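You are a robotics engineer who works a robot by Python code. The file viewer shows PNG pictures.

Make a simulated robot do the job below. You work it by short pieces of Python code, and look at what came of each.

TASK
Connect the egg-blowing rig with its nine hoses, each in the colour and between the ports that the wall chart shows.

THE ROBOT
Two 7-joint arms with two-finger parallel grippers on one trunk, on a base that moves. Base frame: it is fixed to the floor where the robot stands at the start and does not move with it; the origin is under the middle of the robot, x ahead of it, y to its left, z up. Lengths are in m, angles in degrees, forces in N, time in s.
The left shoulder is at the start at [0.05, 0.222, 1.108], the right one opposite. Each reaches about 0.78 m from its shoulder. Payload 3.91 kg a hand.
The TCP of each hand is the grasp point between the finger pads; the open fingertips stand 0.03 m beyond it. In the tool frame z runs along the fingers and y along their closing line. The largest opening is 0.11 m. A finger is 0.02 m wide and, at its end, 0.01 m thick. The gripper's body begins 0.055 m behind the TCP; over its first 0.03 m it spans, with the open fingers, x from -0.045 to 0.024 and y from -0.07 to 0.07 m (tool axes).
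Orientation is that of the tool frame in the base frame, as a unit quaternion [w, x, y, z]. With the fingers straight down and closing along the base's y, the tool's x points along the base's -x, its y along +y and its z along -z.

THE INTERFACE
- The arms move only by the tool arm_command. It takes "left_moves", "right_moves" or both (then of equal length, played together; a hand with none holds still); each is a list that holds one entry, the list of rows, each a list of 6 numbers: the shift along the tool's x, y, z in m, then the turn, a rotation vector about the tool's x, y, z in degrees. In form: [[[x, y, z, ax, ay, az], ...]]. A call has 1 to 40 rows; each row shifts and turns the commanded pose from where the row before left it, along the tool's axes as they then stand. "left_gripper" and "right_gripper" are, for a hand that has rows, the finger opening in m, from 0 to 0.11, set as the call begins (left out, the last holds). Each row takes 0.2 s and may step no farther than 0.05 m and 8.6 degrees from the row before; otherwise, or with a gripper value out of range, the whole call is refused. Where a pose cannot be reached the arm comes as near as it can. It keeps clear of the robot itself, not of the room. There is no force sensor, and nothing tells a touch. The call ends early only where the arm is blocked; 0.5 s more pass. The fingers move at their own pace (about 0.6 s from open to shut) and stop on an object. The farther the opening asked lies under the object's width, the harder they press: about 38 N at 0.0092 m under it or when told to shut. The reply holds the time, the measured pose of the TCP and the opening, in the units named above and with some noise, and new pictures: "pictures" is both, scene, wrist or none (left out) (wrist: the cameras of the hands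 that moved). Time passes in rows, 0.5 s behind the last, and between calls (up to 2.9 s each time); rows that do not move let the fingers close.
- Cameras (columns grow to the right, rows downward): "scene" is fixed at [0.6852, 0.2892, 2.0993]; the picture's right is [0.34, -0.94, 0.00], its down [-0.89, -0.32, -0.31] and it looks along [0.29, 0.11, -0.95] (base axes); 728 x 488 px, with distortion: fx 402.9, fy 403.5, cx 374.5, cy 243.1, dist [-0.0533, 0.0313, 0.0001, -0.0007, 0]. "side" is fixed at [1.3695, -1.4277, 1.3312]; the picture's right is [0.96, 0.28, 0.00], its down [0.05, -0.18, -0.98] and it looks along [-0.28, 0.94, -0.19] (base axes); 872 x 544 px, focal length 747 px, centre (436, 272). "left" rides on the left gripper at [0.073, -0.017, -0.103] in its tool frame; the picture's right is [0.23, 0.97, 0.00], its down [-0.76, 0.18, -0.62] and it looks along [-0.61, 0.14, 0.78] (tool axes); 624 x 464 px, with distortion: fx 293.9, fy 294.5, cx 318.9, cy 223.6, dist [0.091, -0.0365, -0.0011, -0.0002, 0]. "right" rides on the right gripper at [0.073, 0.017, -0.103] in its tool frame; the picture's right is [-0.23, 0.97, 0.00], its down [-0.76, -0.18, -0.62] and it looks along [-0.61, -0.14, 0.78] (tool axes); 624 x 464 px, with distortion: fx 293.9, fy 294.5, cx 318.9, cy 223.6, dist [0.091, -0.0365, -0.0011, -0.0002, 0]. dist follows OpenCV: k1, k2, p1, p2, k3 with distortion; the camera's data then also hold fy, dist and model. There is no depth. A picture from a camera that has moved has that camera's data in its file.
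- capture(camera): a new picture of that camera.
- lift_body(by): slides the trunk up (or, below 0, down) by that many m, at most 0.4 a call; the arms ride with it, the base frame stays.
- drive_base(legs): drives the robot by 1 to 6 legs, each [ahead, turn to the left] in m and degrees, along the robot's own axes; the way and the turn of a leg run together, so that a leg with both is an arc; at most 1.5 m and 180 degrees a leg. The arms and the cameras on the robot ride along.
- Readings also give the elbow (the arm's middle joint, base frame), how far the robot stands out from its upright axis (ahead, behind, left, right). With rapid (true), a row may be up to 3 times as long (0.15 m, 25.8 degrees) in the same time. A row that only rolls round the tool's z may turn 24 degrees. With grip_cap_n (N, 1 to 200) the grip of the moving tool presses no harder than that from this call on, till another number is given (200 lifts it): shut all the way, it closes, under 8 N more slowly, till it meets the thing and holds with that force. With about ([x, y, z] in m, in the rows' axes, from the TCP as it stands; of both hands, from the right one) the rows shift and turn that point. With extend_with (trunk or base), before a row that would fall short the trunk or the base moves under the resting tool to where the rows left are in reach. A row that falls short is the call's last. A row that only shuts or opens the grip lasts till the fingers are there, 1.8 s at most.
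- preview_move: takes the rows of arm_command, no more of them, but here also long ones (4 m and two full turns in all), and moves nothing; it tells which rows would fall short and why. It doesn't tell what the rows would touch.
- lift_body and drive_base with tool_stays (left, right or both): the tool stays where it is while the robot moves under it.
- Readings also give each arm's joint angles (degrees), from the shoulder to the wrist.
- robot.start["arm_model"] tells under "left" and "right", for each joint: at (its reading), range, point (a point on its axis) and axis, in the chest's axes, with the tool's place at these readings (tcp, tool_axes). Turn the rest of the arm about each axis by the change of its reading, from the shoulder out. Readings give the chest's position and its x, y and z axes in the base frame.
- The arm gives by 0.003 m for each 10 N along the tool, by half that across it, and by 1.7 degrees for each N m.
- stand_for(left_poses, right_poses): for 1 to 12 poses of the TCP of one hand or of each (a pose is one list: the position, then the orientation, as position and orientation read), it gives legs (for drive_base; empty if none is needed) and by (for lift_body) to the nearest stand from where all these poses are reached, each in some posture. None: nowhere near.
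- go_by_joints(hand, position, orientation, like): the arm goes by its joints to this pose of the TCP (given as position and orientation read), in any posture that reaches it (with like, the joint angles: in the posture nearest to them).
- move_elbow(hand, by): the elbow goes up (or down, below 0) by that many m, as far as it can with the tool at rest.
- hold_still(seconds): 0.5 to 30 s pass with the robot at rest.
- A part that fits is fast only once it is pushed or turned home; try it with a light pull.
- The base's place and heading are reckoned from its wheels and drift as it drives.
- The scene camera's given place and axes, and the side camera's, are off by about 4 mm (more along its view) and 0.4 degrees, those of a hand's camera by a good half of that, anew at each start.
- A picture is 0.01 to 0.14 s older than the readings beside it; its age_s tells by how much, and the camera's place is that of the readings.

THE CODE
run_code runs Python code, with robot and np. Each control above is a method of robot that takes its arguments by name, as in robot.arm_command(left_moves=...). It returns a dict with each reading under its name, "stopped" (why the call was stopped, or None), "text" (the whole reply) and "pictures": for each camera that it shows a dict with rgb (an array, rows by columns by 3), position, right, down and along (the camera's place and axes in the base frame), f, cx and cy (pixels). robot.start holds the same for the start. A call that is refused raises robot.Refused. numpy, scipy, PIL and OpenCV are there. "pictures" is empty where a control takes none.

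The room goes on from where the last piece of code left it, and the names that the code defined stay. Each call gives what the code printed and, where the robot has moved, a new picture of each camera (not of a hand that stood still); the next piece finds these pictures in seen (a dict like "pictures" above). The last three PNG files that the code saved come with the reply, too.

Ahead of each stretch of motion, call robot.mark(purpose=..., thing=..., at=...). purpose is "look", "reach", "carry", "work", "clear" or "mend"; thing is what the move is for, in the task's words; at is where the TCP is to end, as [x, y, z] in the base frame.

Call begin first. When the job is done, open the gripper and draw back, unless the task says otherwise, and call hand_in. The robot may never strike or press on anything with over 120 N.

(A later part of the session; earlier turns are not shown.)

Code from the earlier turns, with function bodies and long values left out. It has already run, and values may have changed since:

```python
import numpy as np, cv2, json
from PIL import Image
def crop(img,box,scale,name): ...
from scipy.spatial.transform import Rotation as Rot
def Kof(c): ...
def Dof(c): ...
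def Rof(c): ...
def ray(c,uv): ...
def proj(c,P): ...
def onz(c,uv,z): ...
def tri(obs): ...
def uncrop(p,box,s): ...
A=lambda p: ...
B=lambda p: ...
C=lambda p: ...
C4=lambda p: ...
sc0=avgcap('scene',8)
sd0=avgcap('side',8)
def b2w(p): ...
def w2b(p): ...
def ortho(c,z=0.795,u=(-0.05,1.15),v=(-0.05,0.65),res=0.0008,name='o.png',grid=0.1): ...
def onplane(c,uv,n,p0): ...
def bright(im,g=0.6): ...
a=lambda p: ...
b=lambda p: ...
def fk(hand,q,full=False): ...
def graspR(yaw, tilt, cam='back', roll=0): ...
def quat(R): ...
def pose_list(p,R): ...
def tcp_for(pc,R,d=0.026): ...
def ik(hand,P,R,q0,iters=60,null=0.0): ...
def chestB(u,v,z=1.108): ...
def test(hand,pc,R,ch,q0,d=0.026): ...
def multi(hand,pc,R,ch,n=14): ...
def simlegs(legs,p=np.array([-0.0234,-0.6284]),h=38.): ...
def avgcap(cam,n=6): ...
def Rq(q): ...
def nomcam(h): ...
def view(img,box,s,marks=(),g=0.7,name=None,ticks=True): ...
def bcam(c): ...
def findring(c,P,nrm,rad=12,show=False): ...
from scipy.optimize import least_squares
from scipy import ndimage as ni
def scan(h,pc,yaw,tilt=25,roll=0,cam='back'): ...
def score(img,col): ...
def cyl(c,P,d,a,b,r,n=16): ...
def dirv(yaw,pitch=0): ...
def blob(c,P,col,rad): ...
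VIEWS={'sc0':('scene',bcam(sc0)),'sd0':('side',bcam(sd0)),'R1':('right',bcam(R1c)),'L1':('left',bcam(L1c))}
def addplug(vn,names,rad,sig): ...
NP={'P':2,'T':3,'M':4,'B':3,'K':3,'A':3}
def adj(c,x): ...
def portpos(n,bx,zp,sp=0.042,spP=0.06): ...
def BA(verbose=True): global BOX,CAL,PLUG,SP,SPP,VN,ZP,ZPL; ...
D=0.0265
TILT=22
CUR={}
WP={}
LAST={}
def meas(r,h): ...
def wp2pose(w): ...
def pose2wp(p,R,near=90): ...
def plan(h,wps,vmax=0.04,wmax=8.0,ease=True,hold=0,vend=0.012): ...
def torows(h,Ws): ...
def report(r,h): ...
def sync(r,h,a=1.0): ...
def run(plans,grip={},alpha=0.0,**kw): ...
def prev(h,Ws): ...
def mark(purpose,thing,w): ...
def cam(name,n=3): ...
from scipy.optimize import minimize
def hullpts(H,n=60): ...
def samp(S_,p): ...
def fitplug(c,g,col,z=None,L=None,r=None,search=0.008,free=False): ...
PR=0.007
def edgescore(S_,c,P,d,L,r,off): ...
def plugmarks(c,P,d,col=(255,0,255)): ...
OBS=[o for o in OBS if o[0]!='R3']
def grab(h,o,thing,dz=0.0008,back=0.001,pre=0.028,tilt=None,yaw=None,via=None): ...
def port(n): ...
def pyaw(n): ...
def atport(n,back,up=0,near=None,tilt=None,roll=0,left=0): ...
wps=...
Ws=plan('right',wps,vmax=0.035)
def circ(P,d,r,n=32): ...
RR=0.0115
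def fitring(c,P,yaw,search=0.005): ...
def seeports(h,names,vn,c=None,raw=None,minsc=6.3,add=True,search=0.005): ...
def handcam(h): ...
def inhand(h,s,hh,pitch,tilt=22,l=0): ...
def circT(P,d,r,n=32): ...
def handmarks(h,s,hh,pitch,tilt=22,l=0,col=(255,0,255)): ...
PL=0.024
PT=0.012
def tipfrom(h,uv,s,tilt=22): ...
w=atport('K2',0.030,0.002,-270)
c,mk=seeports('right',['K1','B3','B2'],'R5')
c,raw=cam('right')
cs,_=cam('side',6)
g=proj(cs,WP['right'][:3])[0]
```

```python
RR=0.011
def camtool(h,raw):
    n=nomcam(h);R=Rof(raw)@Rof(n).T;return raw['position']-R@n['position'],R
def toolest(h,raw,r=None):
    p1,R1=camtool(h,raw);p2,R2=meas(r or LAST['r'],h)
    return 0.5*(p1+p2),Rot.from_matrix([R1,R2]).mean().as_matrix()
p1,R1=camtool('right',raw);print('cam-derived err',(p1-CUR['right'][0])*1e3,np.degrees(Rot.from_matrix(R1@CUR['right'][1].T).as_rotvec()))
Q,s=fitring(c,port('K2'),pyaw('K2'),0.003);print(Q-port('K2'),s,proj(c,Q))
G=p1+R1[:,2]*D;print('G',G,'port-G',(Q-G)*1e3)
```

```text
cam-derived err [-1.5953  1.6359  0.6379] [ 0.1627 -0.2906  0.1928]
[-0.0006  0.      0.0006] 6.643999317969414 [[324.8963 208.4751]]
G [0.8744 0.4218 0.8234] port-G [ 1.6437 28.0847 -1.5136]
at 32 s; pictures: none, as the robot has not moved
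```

```python
def rel(h,fwd=0,right=0,up=0,base=None):
    w=np.array(WP[h] if base is None else base,float);w[:3]+=fwd*dirv(w[3])+right*dirv(w[3]-90)+[0,0,up];return w
b=rel('right',0.0005,0.002,0.001)
Ws=[b]+[rel('right',f,base=b) for f in(0.002,0.005,0.008,0.011,0.014,0.0165)]
mark('work','white hose into tank A',Ws[-1])
r=run({'right':Ws})
def look(h,n,name='a.png',box=(230,110,440,260),s=5):
    c,raw=cam(h);p1,R1=camtool(h,raw);G=p1+R1[:,2]*D;print('camG',G.round(4),'cam err',((p1-CUR[h][0])*1e3).round(1),'port-G',((port(n)-G)*1e3).round(1))
    ns=[n[0]+str(i+1)+n[2:] for i in range(NP[n[0]])]
    view(c['rgb'],box,s,[(proj(c,circ(port(m),dirv(pyaw(m)),RR)),(0,255,255),'c') for m in ns],name=name);return c,raw
c,raw=look('right','K2')
seeports('right',['K1'],'x',c,raw,add=False);
```

```text
right t 33.2 G [0.8776 0.4243 0.8247] err mm [ -0.6 -11.8   1.3] deg [-2.27 -0.11  0.1 ] w 0.0123 q [90, 36, -115, 43, 107, -54, 5] chestz 1.1083 stop None
    ["right joints allow a turn about the tool's z of: [170.0, -170.0]"]
camG [0.8777 0.4254 0.8274] cam err [ -0.7 -10.7   4. ] port-G [-1.  24.5 -6.1]
   K1 d mm [ 0.5 -0.   3.4] score 12.5
at 34 s; pictures: scene, right, side, a.png
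```

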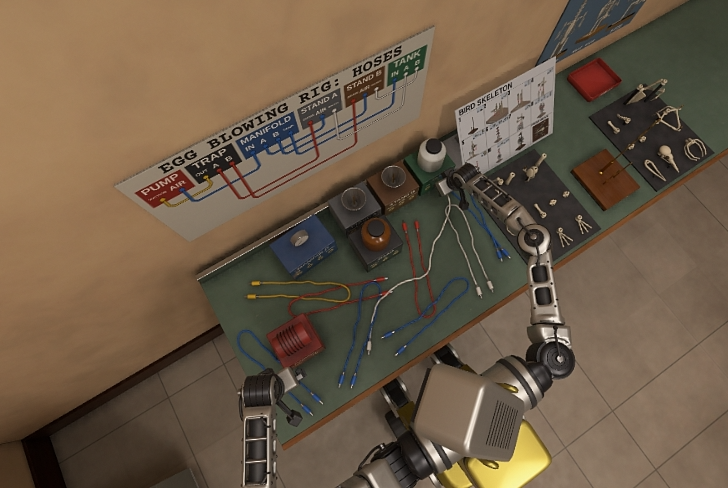

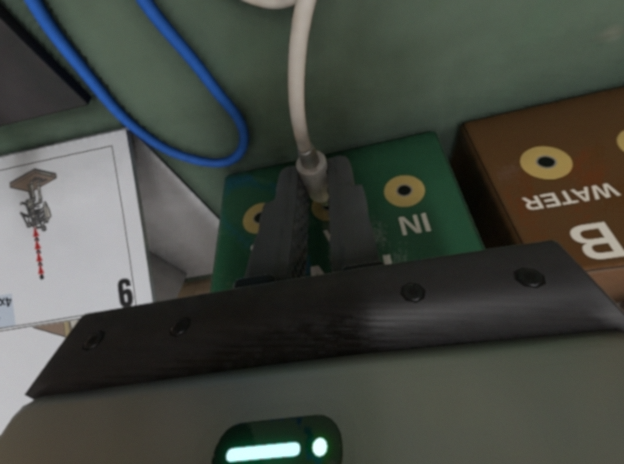

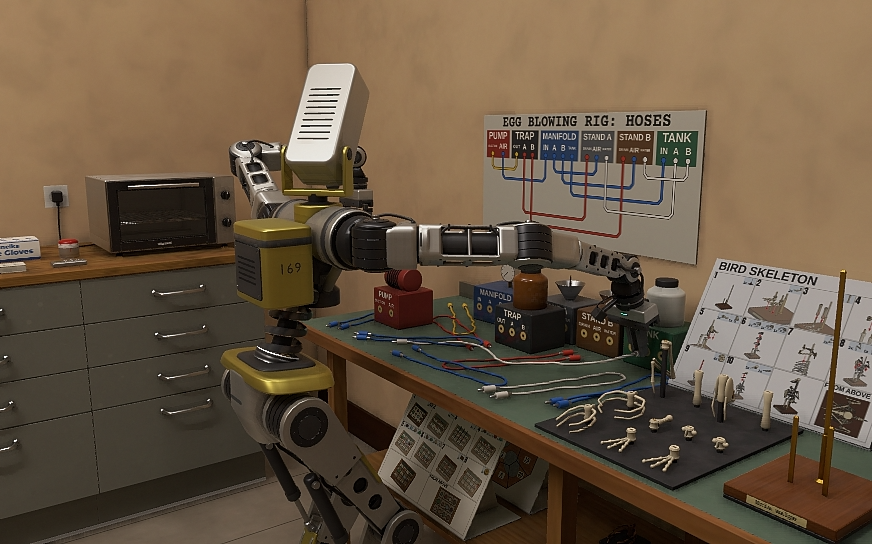

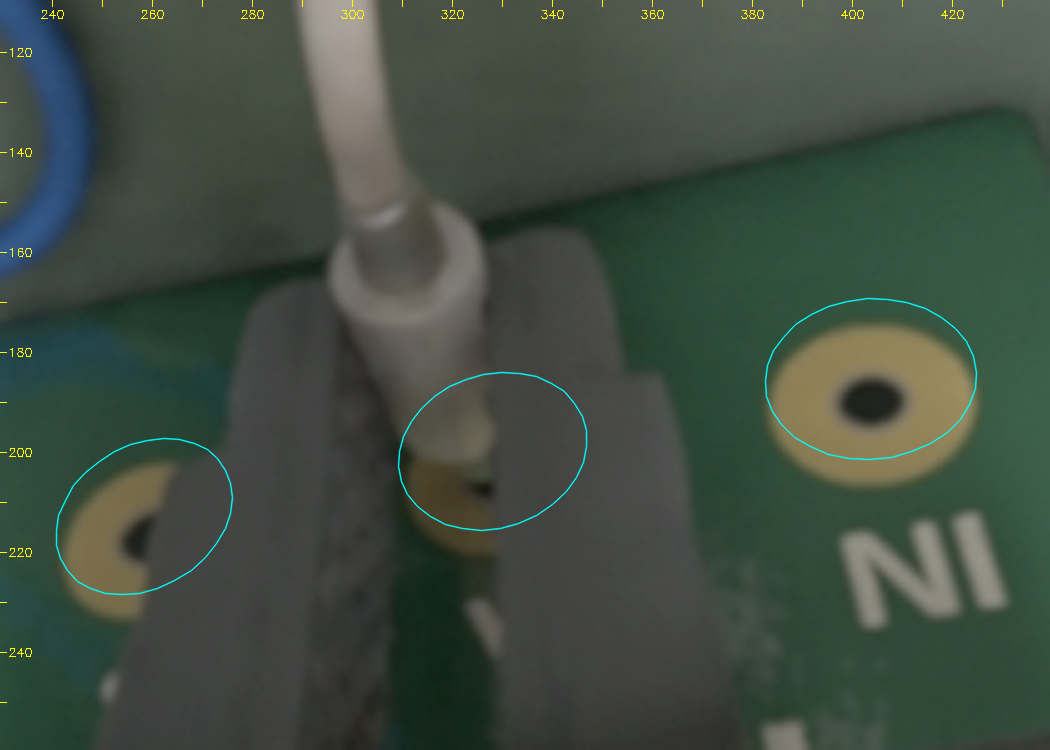

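```python
c,mk=seeports('right',['K1','K3','B3'],'x',c,raw,add=False)
sd1=avgcap('side',6);sc1=avgcap('scene',6)
a=view(sd0['rgb'],(610,265,700,375),6);b_=view(sd1['rgb'],(610,265,700,375),6)
Image.fromarray(np.hstack([a,b_])).save('a.png')
def shift(a,b,box):
    x0,y0,x1,y1=box;A_=cv2.cvtColor(a,cv2.COLOR_RGB2GRAY).astype(np.float32);B_=cv2.cvtColor(b,cv2.COLOR_RGB2GRAY).astype(np.float32)
    Wm=np.array([[1,0,x0],[0,1,y0]],np.float32)
    cc,Wm=cv2.findTransformECC(A_[y0:y1,x0:x1],B_,Wm,cv2.MOTION_TRANSLATION,(3,100,1e-6),None,1);return (Wm[:,2]-[x0,y0]).round(2),round(cc,3)
print('tank cap side',shift(sd0['rgb'],sd1['rgb'],(652,273,690,300)),'scene',shift(sc0['rgb'],sc1['rgb'],(415,135,450,165)))
print('chest',r['chest position'],r['chest axes'],r['robot x, y, heading'])
view(c['rgb'],(295,175,350,230),14,g=0.45,name='b.png');
```

```text
K1 d mm [ 0.5 -0.   3.4] score 12.5 
   K3 d mm [-0.9  0.   3.6] score 7.8 
   B3 d mm [ 0.8 -0.   2.8] score 12.0 
tank cap side (array([ 0.28, -0.07]), 0.961) scene (array([-0.27, -0.3 ]), 0.982)
chest [0.6517, 0.0041, 1.1083] [[0.6287, 0.7777, 0.0034], [-0.7777, 0.6287, -0.0006], [-0.0026, -0.0022, 1.0]] [0.6556, 0.0105, 50.9]
at 34 s; pictures: a.png, b.png
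```

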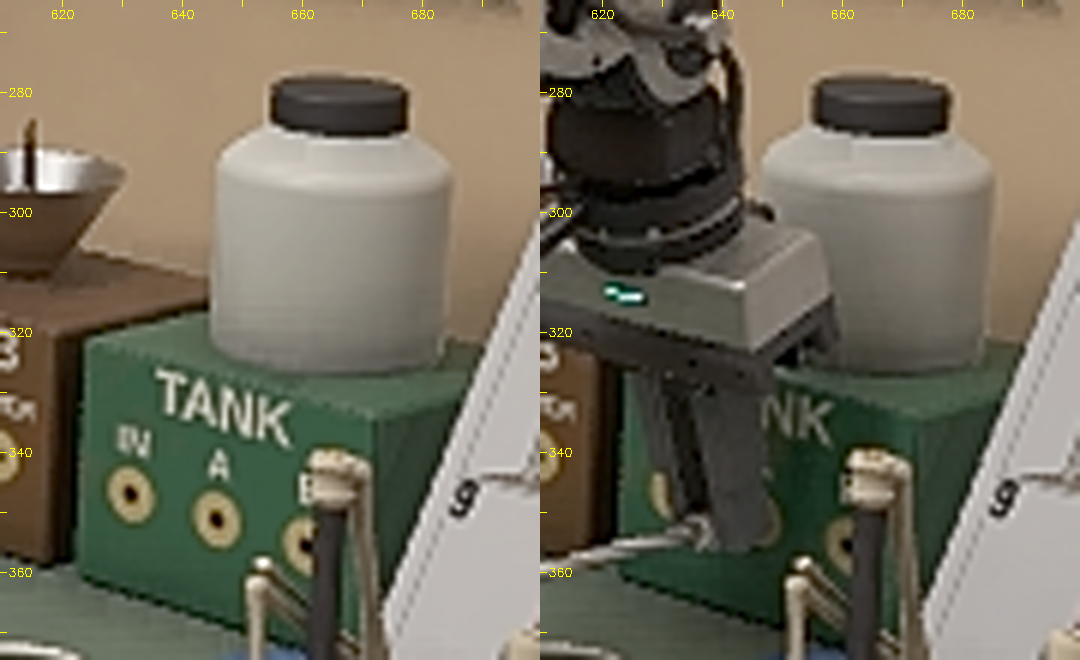

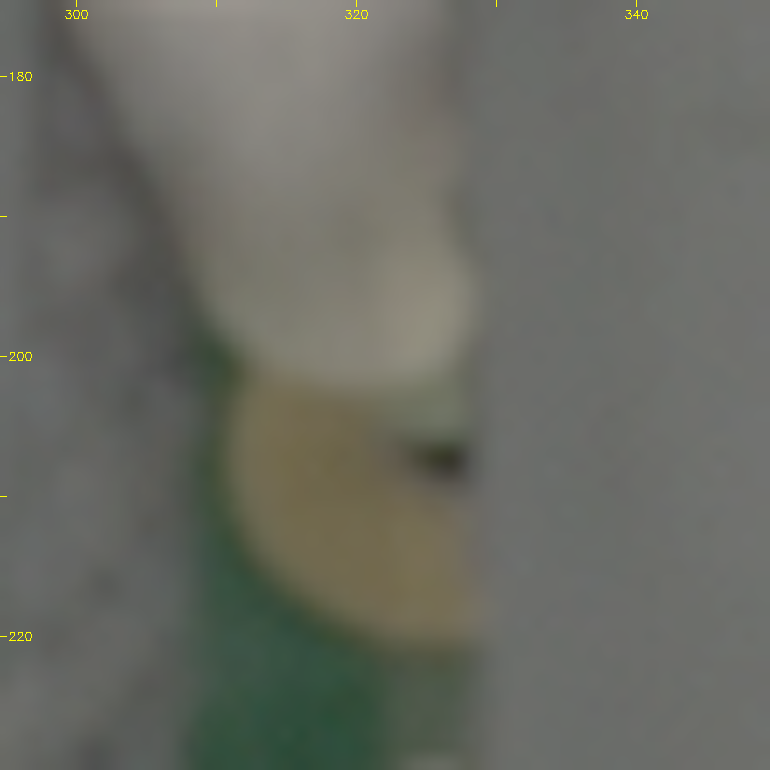

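```python
def relport(h,c,raw,n,use,uvs=None,minsc=6.0):
    # port position relative to the grasp point from ring centres only (no pose noise)
    ob=[]
    for m in use:
        if uvs and m in uvs: ob.append((m,np.array(uvs[m]),0.5));continue
        Q,s=fitring(c,port(m),pyaw(m),0.006)
        if s>minsc: ob.append((m,proj(c,Q)[0],0.25 if s>10 else 0.5))
    def res(x):
        cc=dict(c);cc['position']=c['position']+x[:3]/1e3
        Rz=Rot.from_rotvec(np.radians([0,x[3],x[4]])).as_matrix();p0=port(n)
        return np.hstack([((proj(cc,p0+Rz@(port(m)-p0))[0]-uv)/sg) for m,uv,sg in ob]+[x[:3]/1.5,[x[3]/0.15,x[4]/0.7]])
    s=least_squares(res,np.zeros(5));p1,R1=camtool(h,raw);G=p1+R1[:,2]*D+s.x[:3]/1e3
    t=np.radians(WP[h][4]);F=R1@np.array([[-np.cos(t),0,np.sin(t)],[0,-1,0],[-np.sin(t),0,-np.cos(t)]]).T
    out=(port(n)-G)@F*1e3
    print('used',[o[0] for o in ob],'pose fix',s.x.round(2),'sd',np.sqrt(np.diag(np.linalg.inv(s.jac.T@s.jac)))[:3].round(2),'port in grip frame fwd,right,up',out.round(1));return out
relport('right',c,raw,'K2',['K1','K3']);relport('right',c,raw,'K2',['K1','K3','K2'],uvs={'K2':(327.3,204.3)})
raw5=VIEWS['R5'][1];c5=adj(raw5,CAL['right']);relport('right',c5,raw5,'K2',['K1','K3','K2','B3'])
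raw4=VIEWS['R4'][1];c4=adj(raw4,CAL['right']);relport('right',c4,raw4,'K2',['K1','K3','B2','B3'])
Image.fromarray(np.hstack([view(x['rgb'],(285,135,345,230),8,g=g_) for x,g_ in((c4,0.7),(c5,0.55),(c,0.5))])).save('a.png')
```

```text
used ['K1', 'K3'] pose fix [-0.18 -2.22 -1.88 -0.    0.12] sd [0.14 0.5  0.39] port in grip frame fwd,right,up [26.8 -1.3 -3.2]
used ['K1', 'K3', 'K2'] pose fix [-0.32 -1.85 -2.16  0.03  0.24] sd [0.12 0.47 0.36] port in grip frame fwd,right,up [26.4 -1.1 -2.9]
used ['K1', 'K3', 'K2', 'B3'] pose fix [ 0.09 -0.61 -0.17  0.02  0.14] sd [0.12 0.36 0.23] port in grip frame fwd,right,up [28.6  1.8 -2. ]
used ['K1', 'K3', 'B2', 'B3'] pose fix [-0.25  0.08 -0.26 -0.05 -0.3 ] sd [0.16 0.48 0.37] port in grip frame fwd,right,up [ 65.2   3.3 -60.7]
at 34 s; pictures: a.png
```

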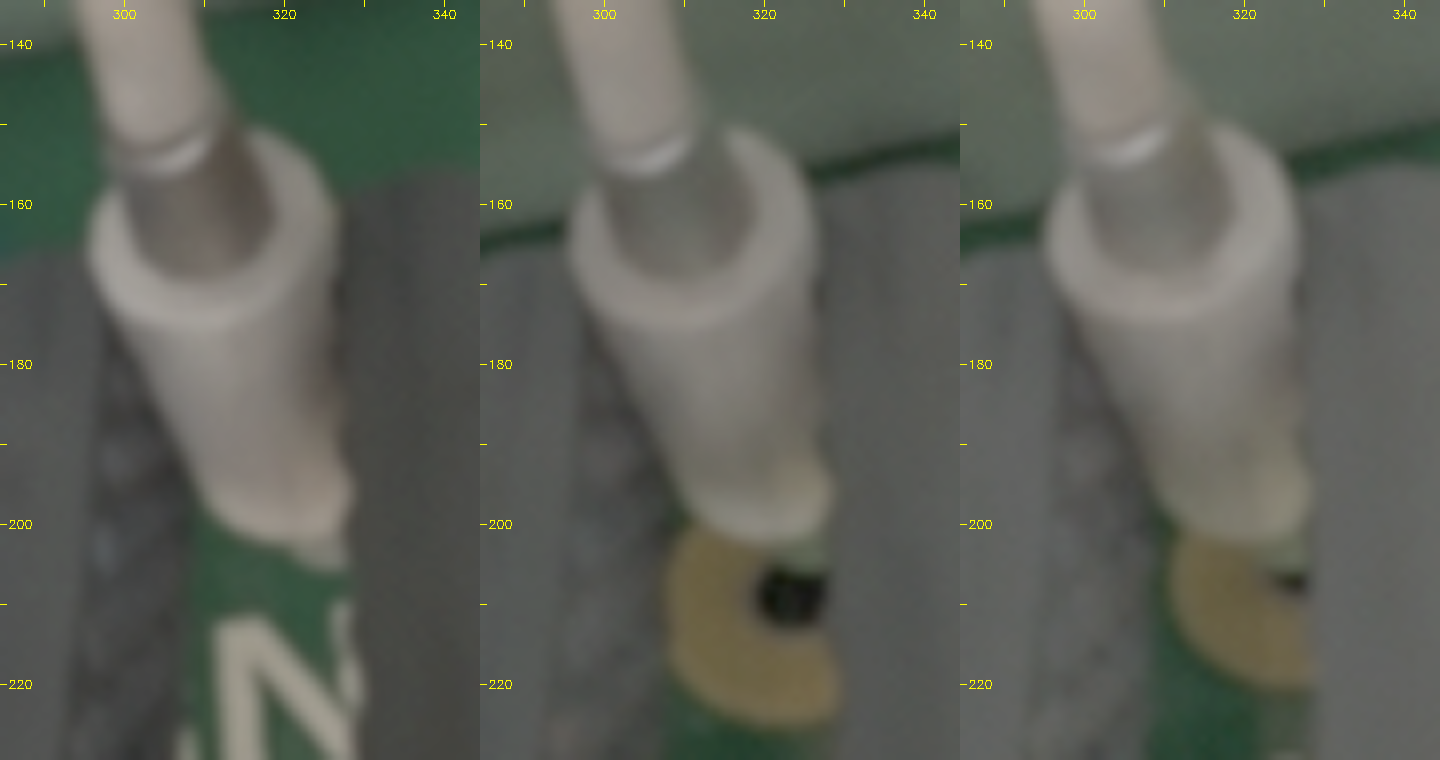

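```python
w=rel('right',-0.0135,-0.001,0.0002)
mark('work','white hose into tank A',w)
r=run({'right':[rel('right',-0.007),rel('right',-0.013),w]})
c,raw=look('right','K2')
relport('right',c,raw,'K2',['K1','K3','K2'])
view(c['rgb'],(295,175,350,230),12,g=0.45,name='b.png');
```

```text
right t 35.3 G [0.8772 0.4248 0.8247] err mm [0.1 1.1 0.7] deg [ 0.28 -0.24  0.29] w 0.0121 q [92, 39, -116, 50, 104, -50, 10] chestz 1.1082 stop None
    ["right joints allow a turn about the tool's z of: [170.0, -180.0]"]
camG [0.8767 0.4248 0.8243] cam err [-0.4  1.2  0.4] port-G [-0.1 25.  -3.1]
used ['K1', 'K3'] pose fix [-0.19 -1.72  0.26  0.    0.06] sd [0.14 0.52 0.38] port in grip frame fwd,right,up [26.7 -0.3 -3.4]
at 36 s; pictures: scene, side, a.png, b.png
```

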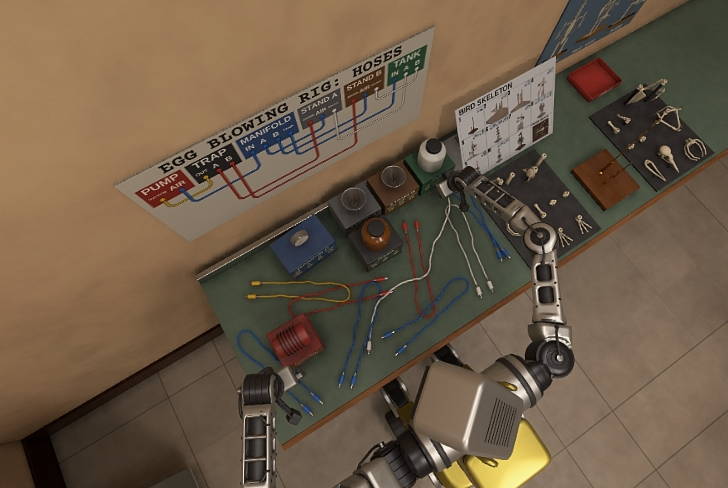

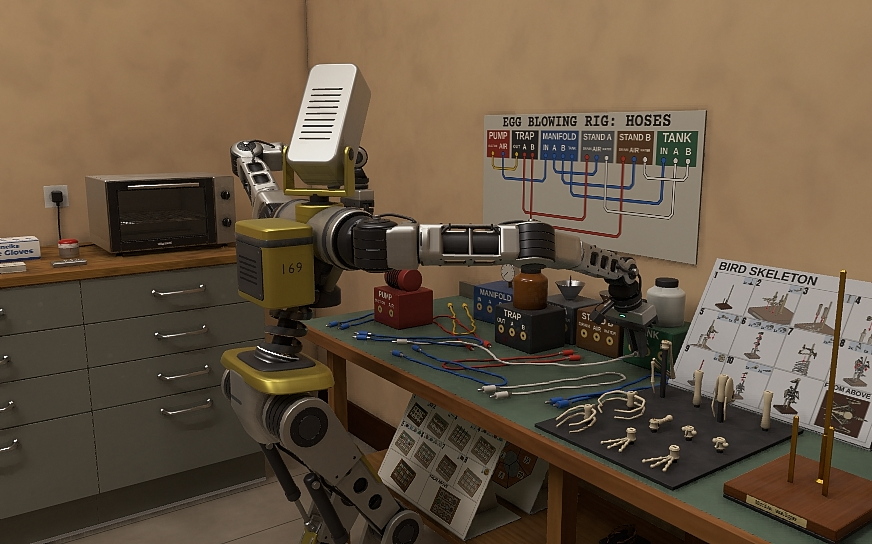

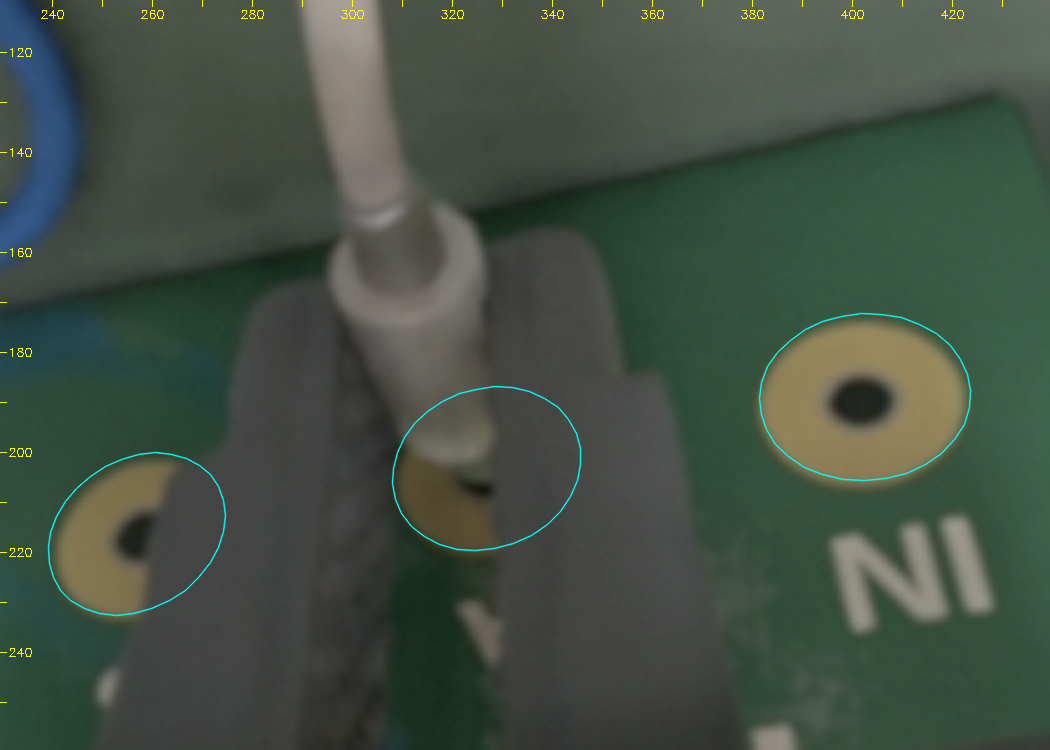

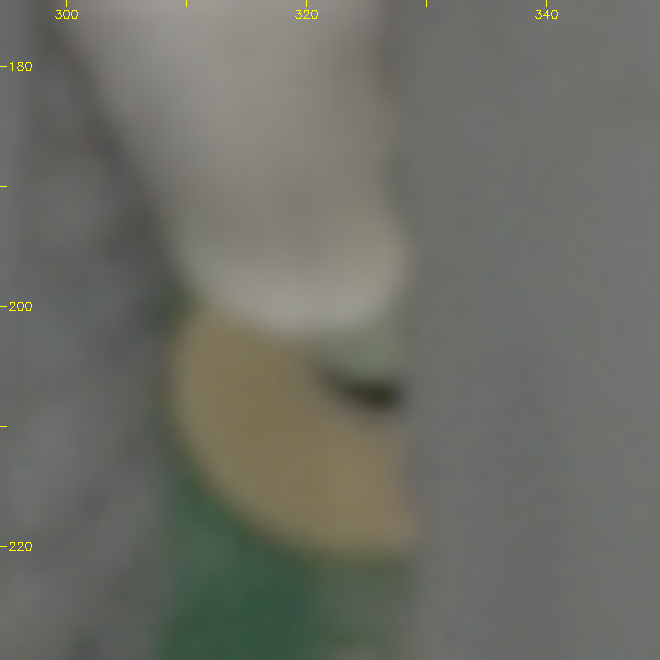

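```python
b=rel('right',0,-0.0002,0)
Ws=[rel('right',f,base=b) for f in(0.0015,0.003,0.005,0.008,0.011,0.014,0.017)]
mark('work','white hose into tank A',Ws[-1])
def run(plans,grip={},alpha=0.0,tol=0.012,**kw):
    n=max(len(v) for v in plans.values());plans={h:list(v)+[v[-1]]*(n-len(v)) for h,v in plans.items()}
    k=int(np.ceil(n/40));idx=np.linspace(0,n,k+1).astype(int)
    for i in range(k):
        a=dict(kw)
        for h,v in plans.items():
            a[h+'_moves']=[torows(h,v[idx[i]:idx[i+1]])]
            if h in grip and i==0: a[h+'_gripper']=float(grip[h])
        r=robot.arm_command(**a)
        for h,v in plans.items(): WP[h]=np.array(v[idx[i+1]-1]);CUR[h]=wp2pose(WP[h])
        LAST['r']=r
        bad=r['stopped'] or any(np.linalg.norm(meas(r,h)[0]-CUR[h][0])>tol for h in plans)
        if bad or i==k-1:
            for h in plans: report(r,h)
        if bad: raise RuntimeError('stopped or off')
    if alpha:
        for h in plans: sync(r,h,alpha)
    return r
def report(r,h):
    p,R=meas(r,h);e=p-CUR[h][0];a=np.degrees(Rot.from_matrix(R@CUR[h][1].T).as_rotvec())
    print(h,'t',r['time'],'G',(p+R[:,2]*D).round(4),'err',(e*1000).round(1),'deg',a.round(1),'w',r[h+'_gripper_width'],'q',np.round(r[h+'_joint angles']).astype(int).tolist(),'cz',r['chest position'][2],r['stopped'] or '')
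    ex=[l for l in r['text'].split('\n') if not l.startswith(('time','left_','right_','trunk travel','robot x','stands out','chest','left joints allow','right joints allow'))]
    if ex: print('   ',ex)
r=run({'right':Ws},tol=0.03)
c,raw=look('right','K2')
relport('right',c,raw,'K2',['K1','K3']);seeports('right',['K1','B3'],'x',c,raw,add=False,search=0.008);
```

```text
right t 39.0 G [0.8752 0.437  0.8256] err [-1.8 -3.4  1.7] deg [-0.4 -0.1  0.3] w 0.0121 q [89, 35, -113, 41, 106, -53, 4] cz 1.1075 
camG [0.8764 0.4374 0.827 ] cam err [-0.6 -3.   3.1] port-G [ 0.2 12.5 -5.7]
used ['K1', 'K3'] pose fix [-0.3  -1.95 -1.21 -0.    0.13] sd [0.11 0.29 0.23] port in grip frame fwd,right,up [14.5  0.4 -4.4]
   K1 d mm [ 0.6 -0.   2.6] score 12.9 
   B3 d mm [ 0.7 -0.   1.9] score 12.3
at 39 s; pictures: scene, right, side, a.png
```

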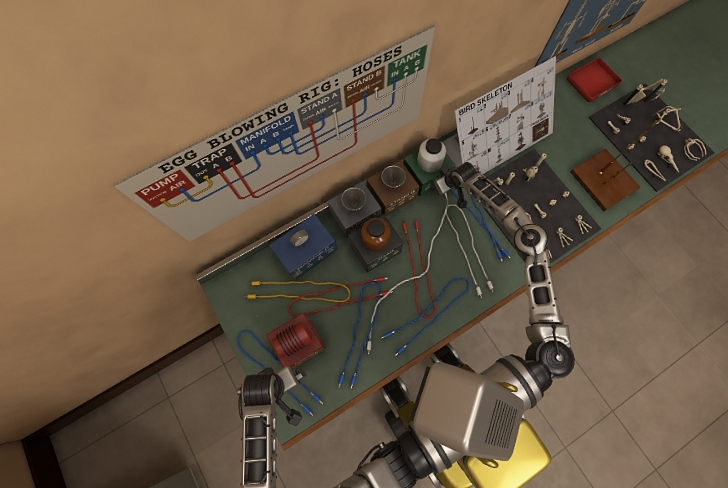

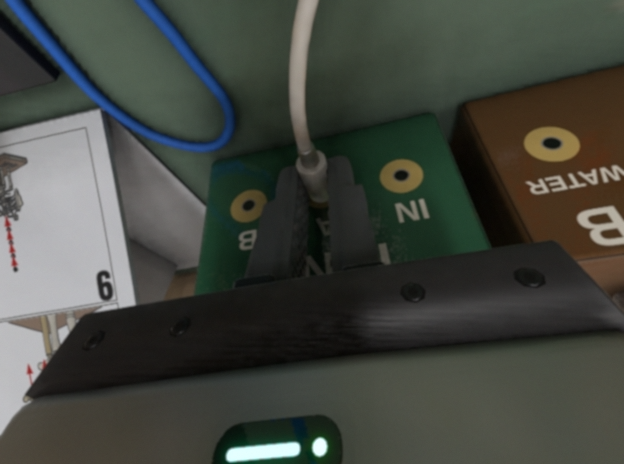

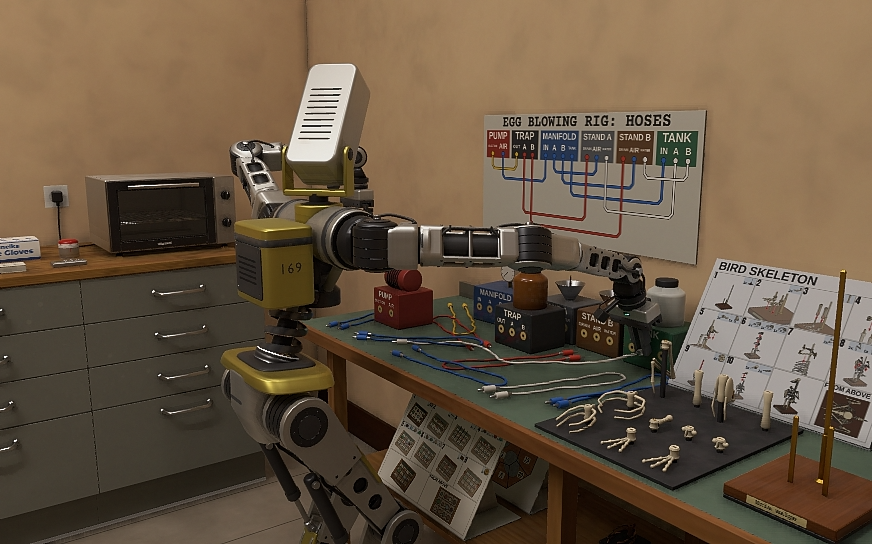

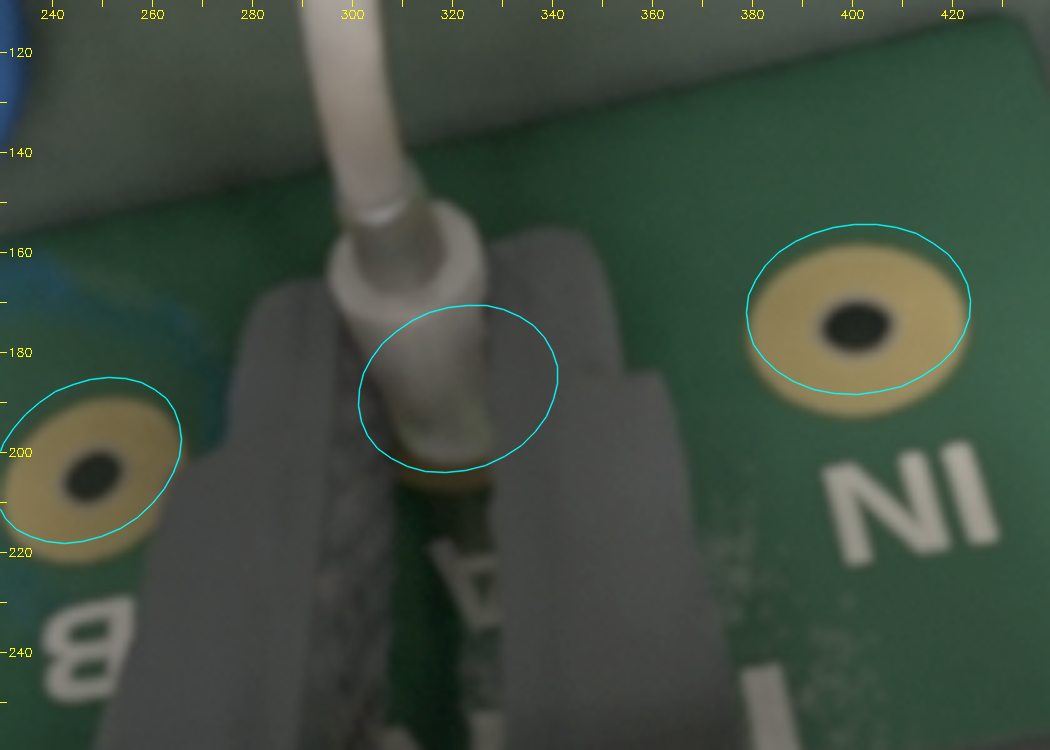

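```python
b0=WP['right'].copy()
r=run({'right':[rel('right',0.004,up=-0.0006),rel('right',0.008,up=-0.0012)]},tol=0.03)
c,raw=cam('right')
relport('right',c,raw,'K2',['K1','K3']);seeports('right',['K1','B3'],'x',c,raw,add=False,search=0.008);
cA=c
b=WP['right'].copy()
mark('work','light pull on white hose at tank A',rel('right',-0.018))
r=run({'right':[rel('right',-0.006,base=b),rel('right',-0.012,base=b),rel('right',-0.016,base=b),rel('right',-0.019,base=b)]},tol=0.03)
c,raw=cam('right')
relport('right',c,raw,'K2',['K1','K3']);seeports('right',['K1','B3'],'x',c,raw,add=False,search=0.008);
Image.fromarray(np.hstack([view(x['rgb'],(285,135,345,230),8,g=0.5) for x in (cA,c)])).save('a.png')
```

```text
right t 39.6 G [0.8746 0.4397 0.8248] err [-2.6 -8.1  2.4] deg [-1.8 -0.2  0.1] w 0.012 q [88, 32, -112, 35, 108, -56, 1] cz 1.1095 
used ['K1', 'K3'] pose fix [ 0.14 -1.96  0.19  0.01 -0.02] sd [0.11 0.28 0.23] port in grip frame fwd,right,up [13.2  0.4 -3. ]
   K1 d mm [ 0.2 -0.   1.4] score 12.5 
   B3 d mm [ 0.3 -0.   0.7] score 12.3 
right t 40.9 G [0.8757 0.4324 0.8224] err [-1.2  2.7 -0.4] deg [ 0.4 -0.2  0.2] w 0.0121 q [92, 37, -117, 46, 106, -50, 7] cz 1.1067 
used ['K1', 'K3'] pose fix [-0.32 -2.06 -0.38  0.    0.06] sd [0.13 0.48 0.36] port in grip frame fwd,right,up [19.3  0.5 -2. ]
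   K1 d mm [ 0.7 -0.   1.8] score 12.6 
   B3 d mm [ 1.2 -0.   1.2] score 12.2
at 41 s; pictures: scene, right, side, a.png
```

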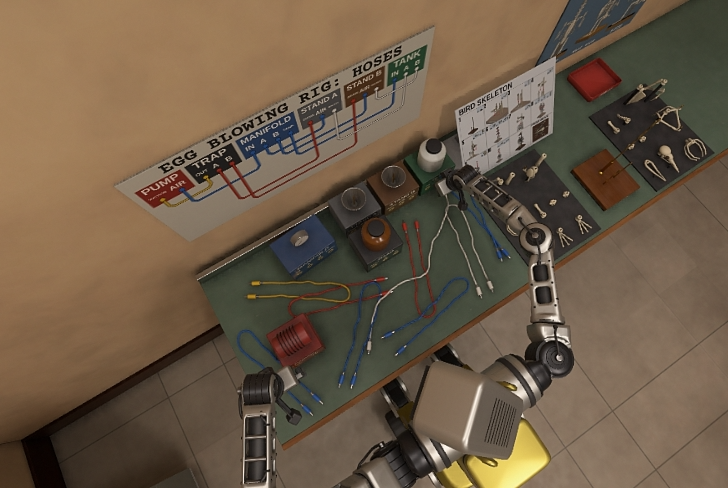

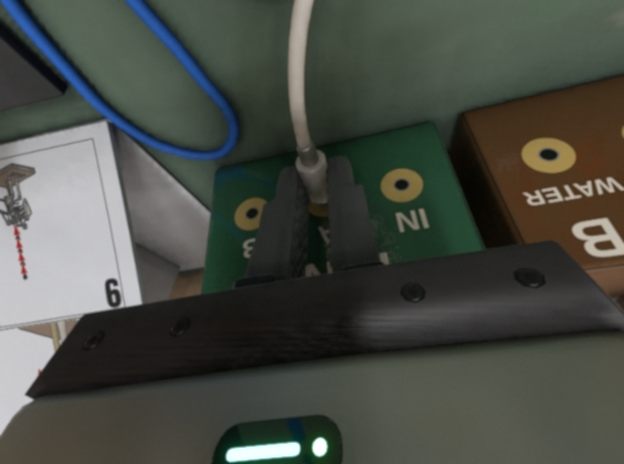

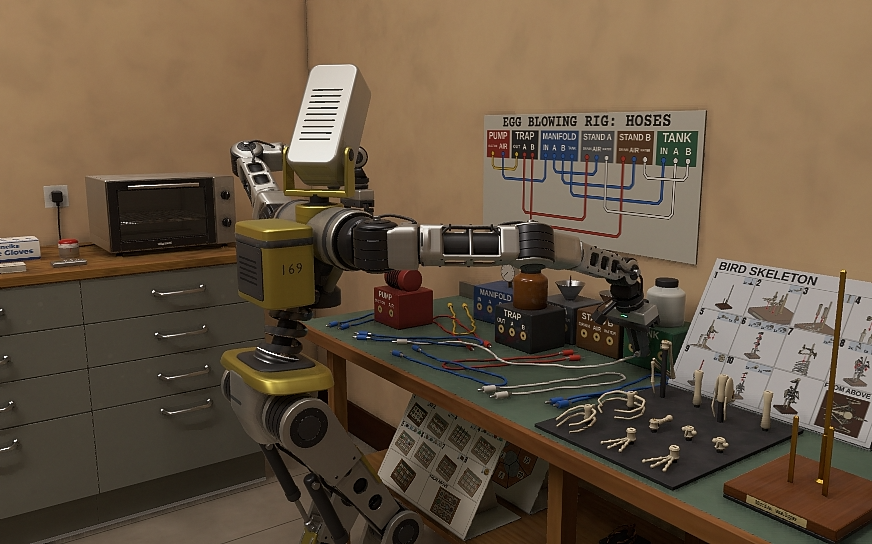

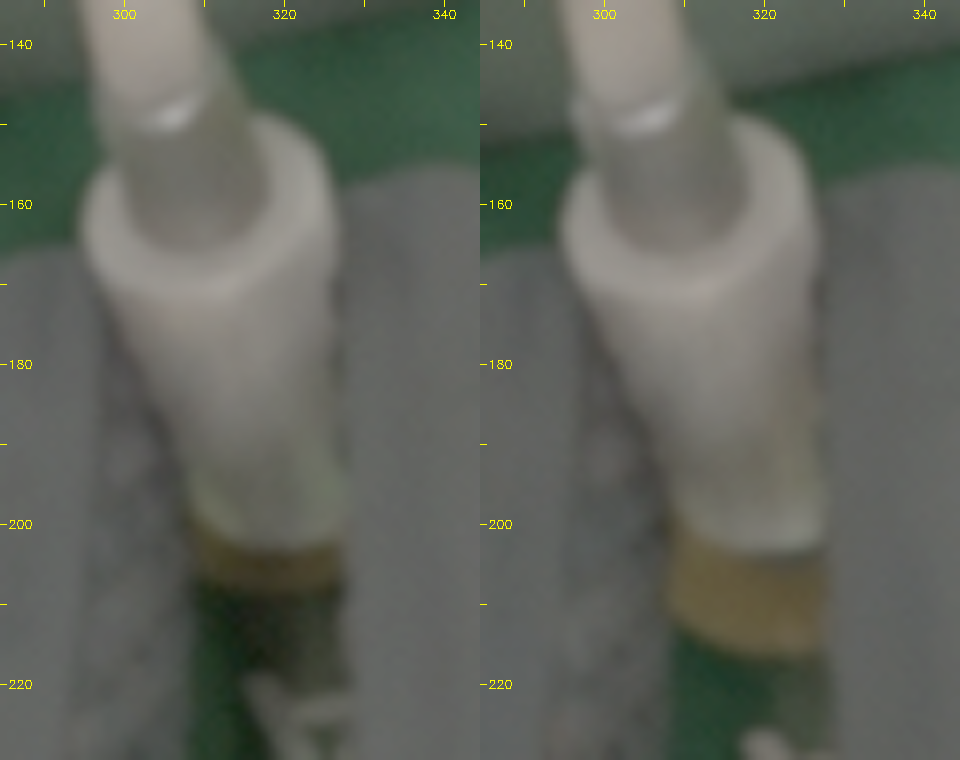

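```python
mark('work','white hose into tank A',rel('right',-0.009))
r=run({'right':[rel('right',-0.004),rel('right',-0.0095)]},tol=0.03)
c,raw=cam('right',6)
relport('right',c,raw,'K2',['K1','K3','K2'])
sd1=avgcap('side',6);sc1=avgcap('scene',6)
print('tank cap side',shift(sd0['rgb'],sd1['rgb'],(652,273,690,300)),'scene',shift(sc0['rgb'],sc1['rgb'],(415,135,450,165)))
def arcs(h,x,tilt):
    hc=handcam(h);P,d=inhand(h,x[0]/1e3,x[1]/1e3,x[2],tilt,x[3]/1e3);e1=np.array([0,1.,0]);e2=np.cross(e1,d)
    upv=inhand(h,0,1,0,tilt)[0]-[0,0,D]
    if e2@upv<0: e2=-e2
    sg=1 if h=='right' else -1
    out=[]
    for a,r_,t0,t1,w in[(-PL/2,PR,-70,70,1.0),(-PL/2,PR,100,130,0.3),(-PL/2,PR,-125,-95,0.3),(PL/2,PR,-60,20,1.0),(-PL/2,0.0041,-70,70,0.6),(-PL/2-0.0092,0.0035,-50,50,0.5)]:
        t=np.radians(np.linspace(t0,t1,12))*sg;f=lambda r:proj(hc,P+a*d+r*(np.outer(np.sin(t),e1)+np.outer(np.cos(t),e2)))
        p=f(r_);n=f(r_+1e-4)-p;n/=np.linalg.norm(n,axis=1)[:,None];out.append((p,n,w))
    return out
def fitinhand(h,c,s0=1.5,tilt=22,x0=None,ws=1.0):
    I=[ni.gaussian_filter(np.log(c['rgb'][...,k].astype(float)+12),0.6) for k in range(3)]
    def sco(x):
        t=0
        for p,n,w in arcs(h,x,tilt):
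            g=np.array([samp(i,p+0.8*n)-samp(i,p-0.8*n) for i in I]);t+=w*np.sqrt(np.linalg.norm(g.mean(1))+1e-4)
        return t-0.02*ws*(x[0]-s0)**2-0.03*x[3]**2
    st=[[s0,hh,p,0] for hh in np.arange(-4.5,1.1,0.5) for p in np.arange(-9,9.1,1.5)];x=np.array(max(st,key=sco),float)
    s=minimize(lambda x:-sco(x),x,method='Nelder-Mead',options=dict(initial_simplex=np.vstack([x,x+np.diag([.4,.3,1,.2])]),xatol=0.02,fatol=1e-5))
    P,d=inhand(h,s.x[0]/1e3,s.x[1]/1e3,s.x[2],tilt,s.x[3]/1e3);tip=proj(handcam(h),circT(P+(PL/2+PT-0.0024)*d,d,0.0025))
    print('in hand s,h,pitch,l',s.x.round(2),'tip h',round(s.x[1]+24*np.radians(s.x[2]),2),'score',round(-s.fun,2))
    return s.x,[(p,(255,0,255),'l') for p,n,w in arcs(h,s.x,tilt)]+[(tip,(0,255,255),'c')]
ims=[]
for cc,s0 in((c4,2.0),(c5,2.0),(c,1.3)):
    x,mk=fitinhand('right',cc,s0);ims.append(view(cc['rgb'],(285,135,345,230),8,mk,g=0.5))
Image.fromarray(np.hstack(ims)).save('a.png')
```

```text
right t 42.4 G [0.8757 0.4213 0.8242] err [-1.1  1.2  1.4] deg [ 0.1 -0.2  0. ] w 0.0121 q [93, 40, -118, 52, 104, -50, 10] cz 1.1067 
used ['K1', 'K3', 'K2'] pose fix [-0.04 -1.8  -1.05 -0.01 -0.06] sd [0.12 0.51 0.35] port in grip frame fwd,right,up [30.7  0.6 -2.9]
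tank cap side (array([ 0.28, -0.07]), 0.979) scene (array([-0.23, -0.28]), 0.989)
in hand s,h,pitch,l [ 1.25 -2.96 -2.34 -0.46] tip h -3.94 score 2.52
in hand s,h,pitch,l [ 1.27 -2.98 -2.33 -0.39] tip h -3.96 score 2.47
in hand s,h,pitch,l [ 0.48 -2.52  3.85 -0.49] tip h -0.9 score 2.23
at 45 s; pictures: scene, right, side, a.png
```

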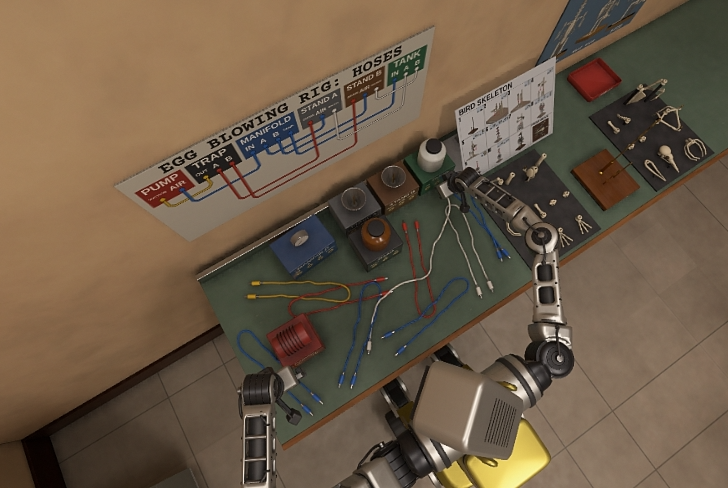

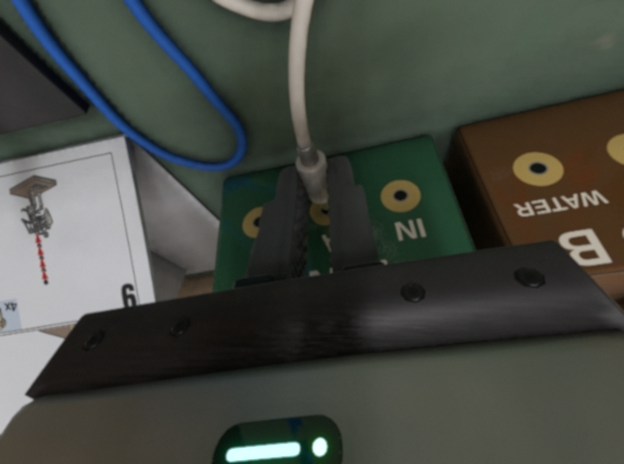

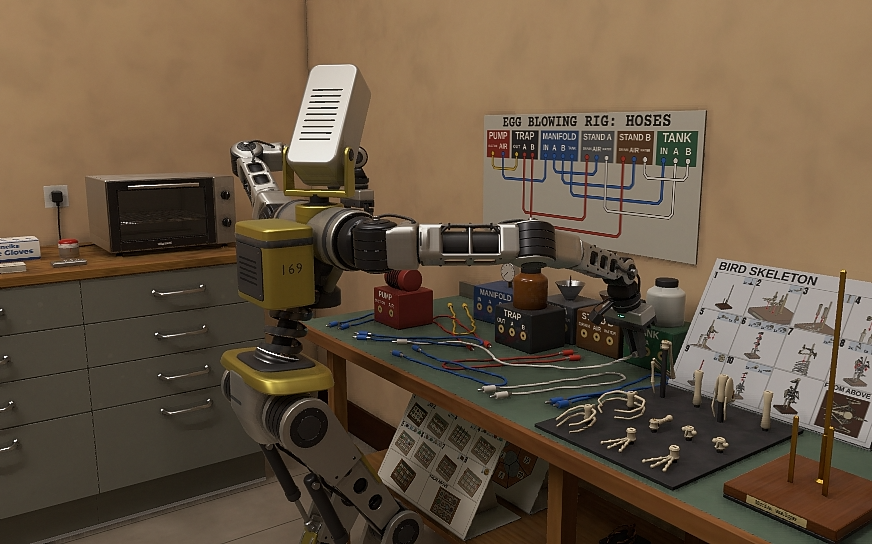

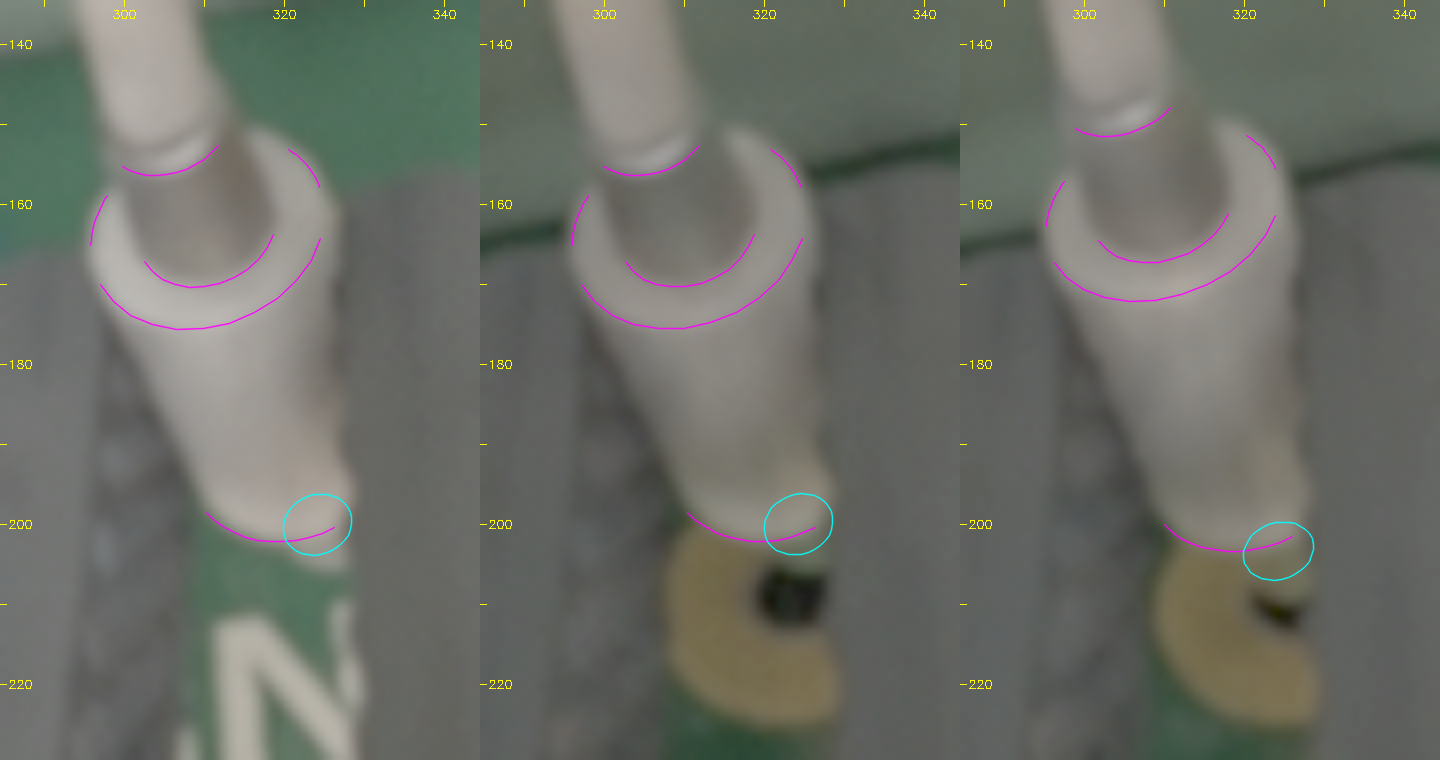

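```python
PT=0.0135
w=rel('right',0.003,0.0004,-0.0004);w[4]=22-3.85
r=run({'right':[0.5*(WP['right']+w),w]})
c,raw=cam('right',6)
relport('right',c,raw,'K2',['K1','K3','K2'])
x,mk=fitinhand('right',c,0.8,tilt=WP['right'][4]);view(c['rgb'],(285,135,345,230),8,mk,g=0.5,name='a.png');
```

```text
right t 45.9 G [0.8749 0.4248 0.823 ] err [-2.3  1.9  0.7] deg [-0.2 -0.2  0.1] w 0.0121 q [91, 35, -116, 42, 108, -56, 5] cz 1.1067 
used ['K1', 'K3', 'K2'] pose fix [ 1.38 -1.55 -0.38 -0.02  0.06] sd [0.12 0.47 0.37] port in grip frame fwd,right,up [27.1  0.7 -2.5]
in hand s,h,pitch,l [-0.09 -2.25 -0.06 -0.4 ] tip h -2.28 score 2.16
at 48 s; pictures: scene, right, side, a.png
```

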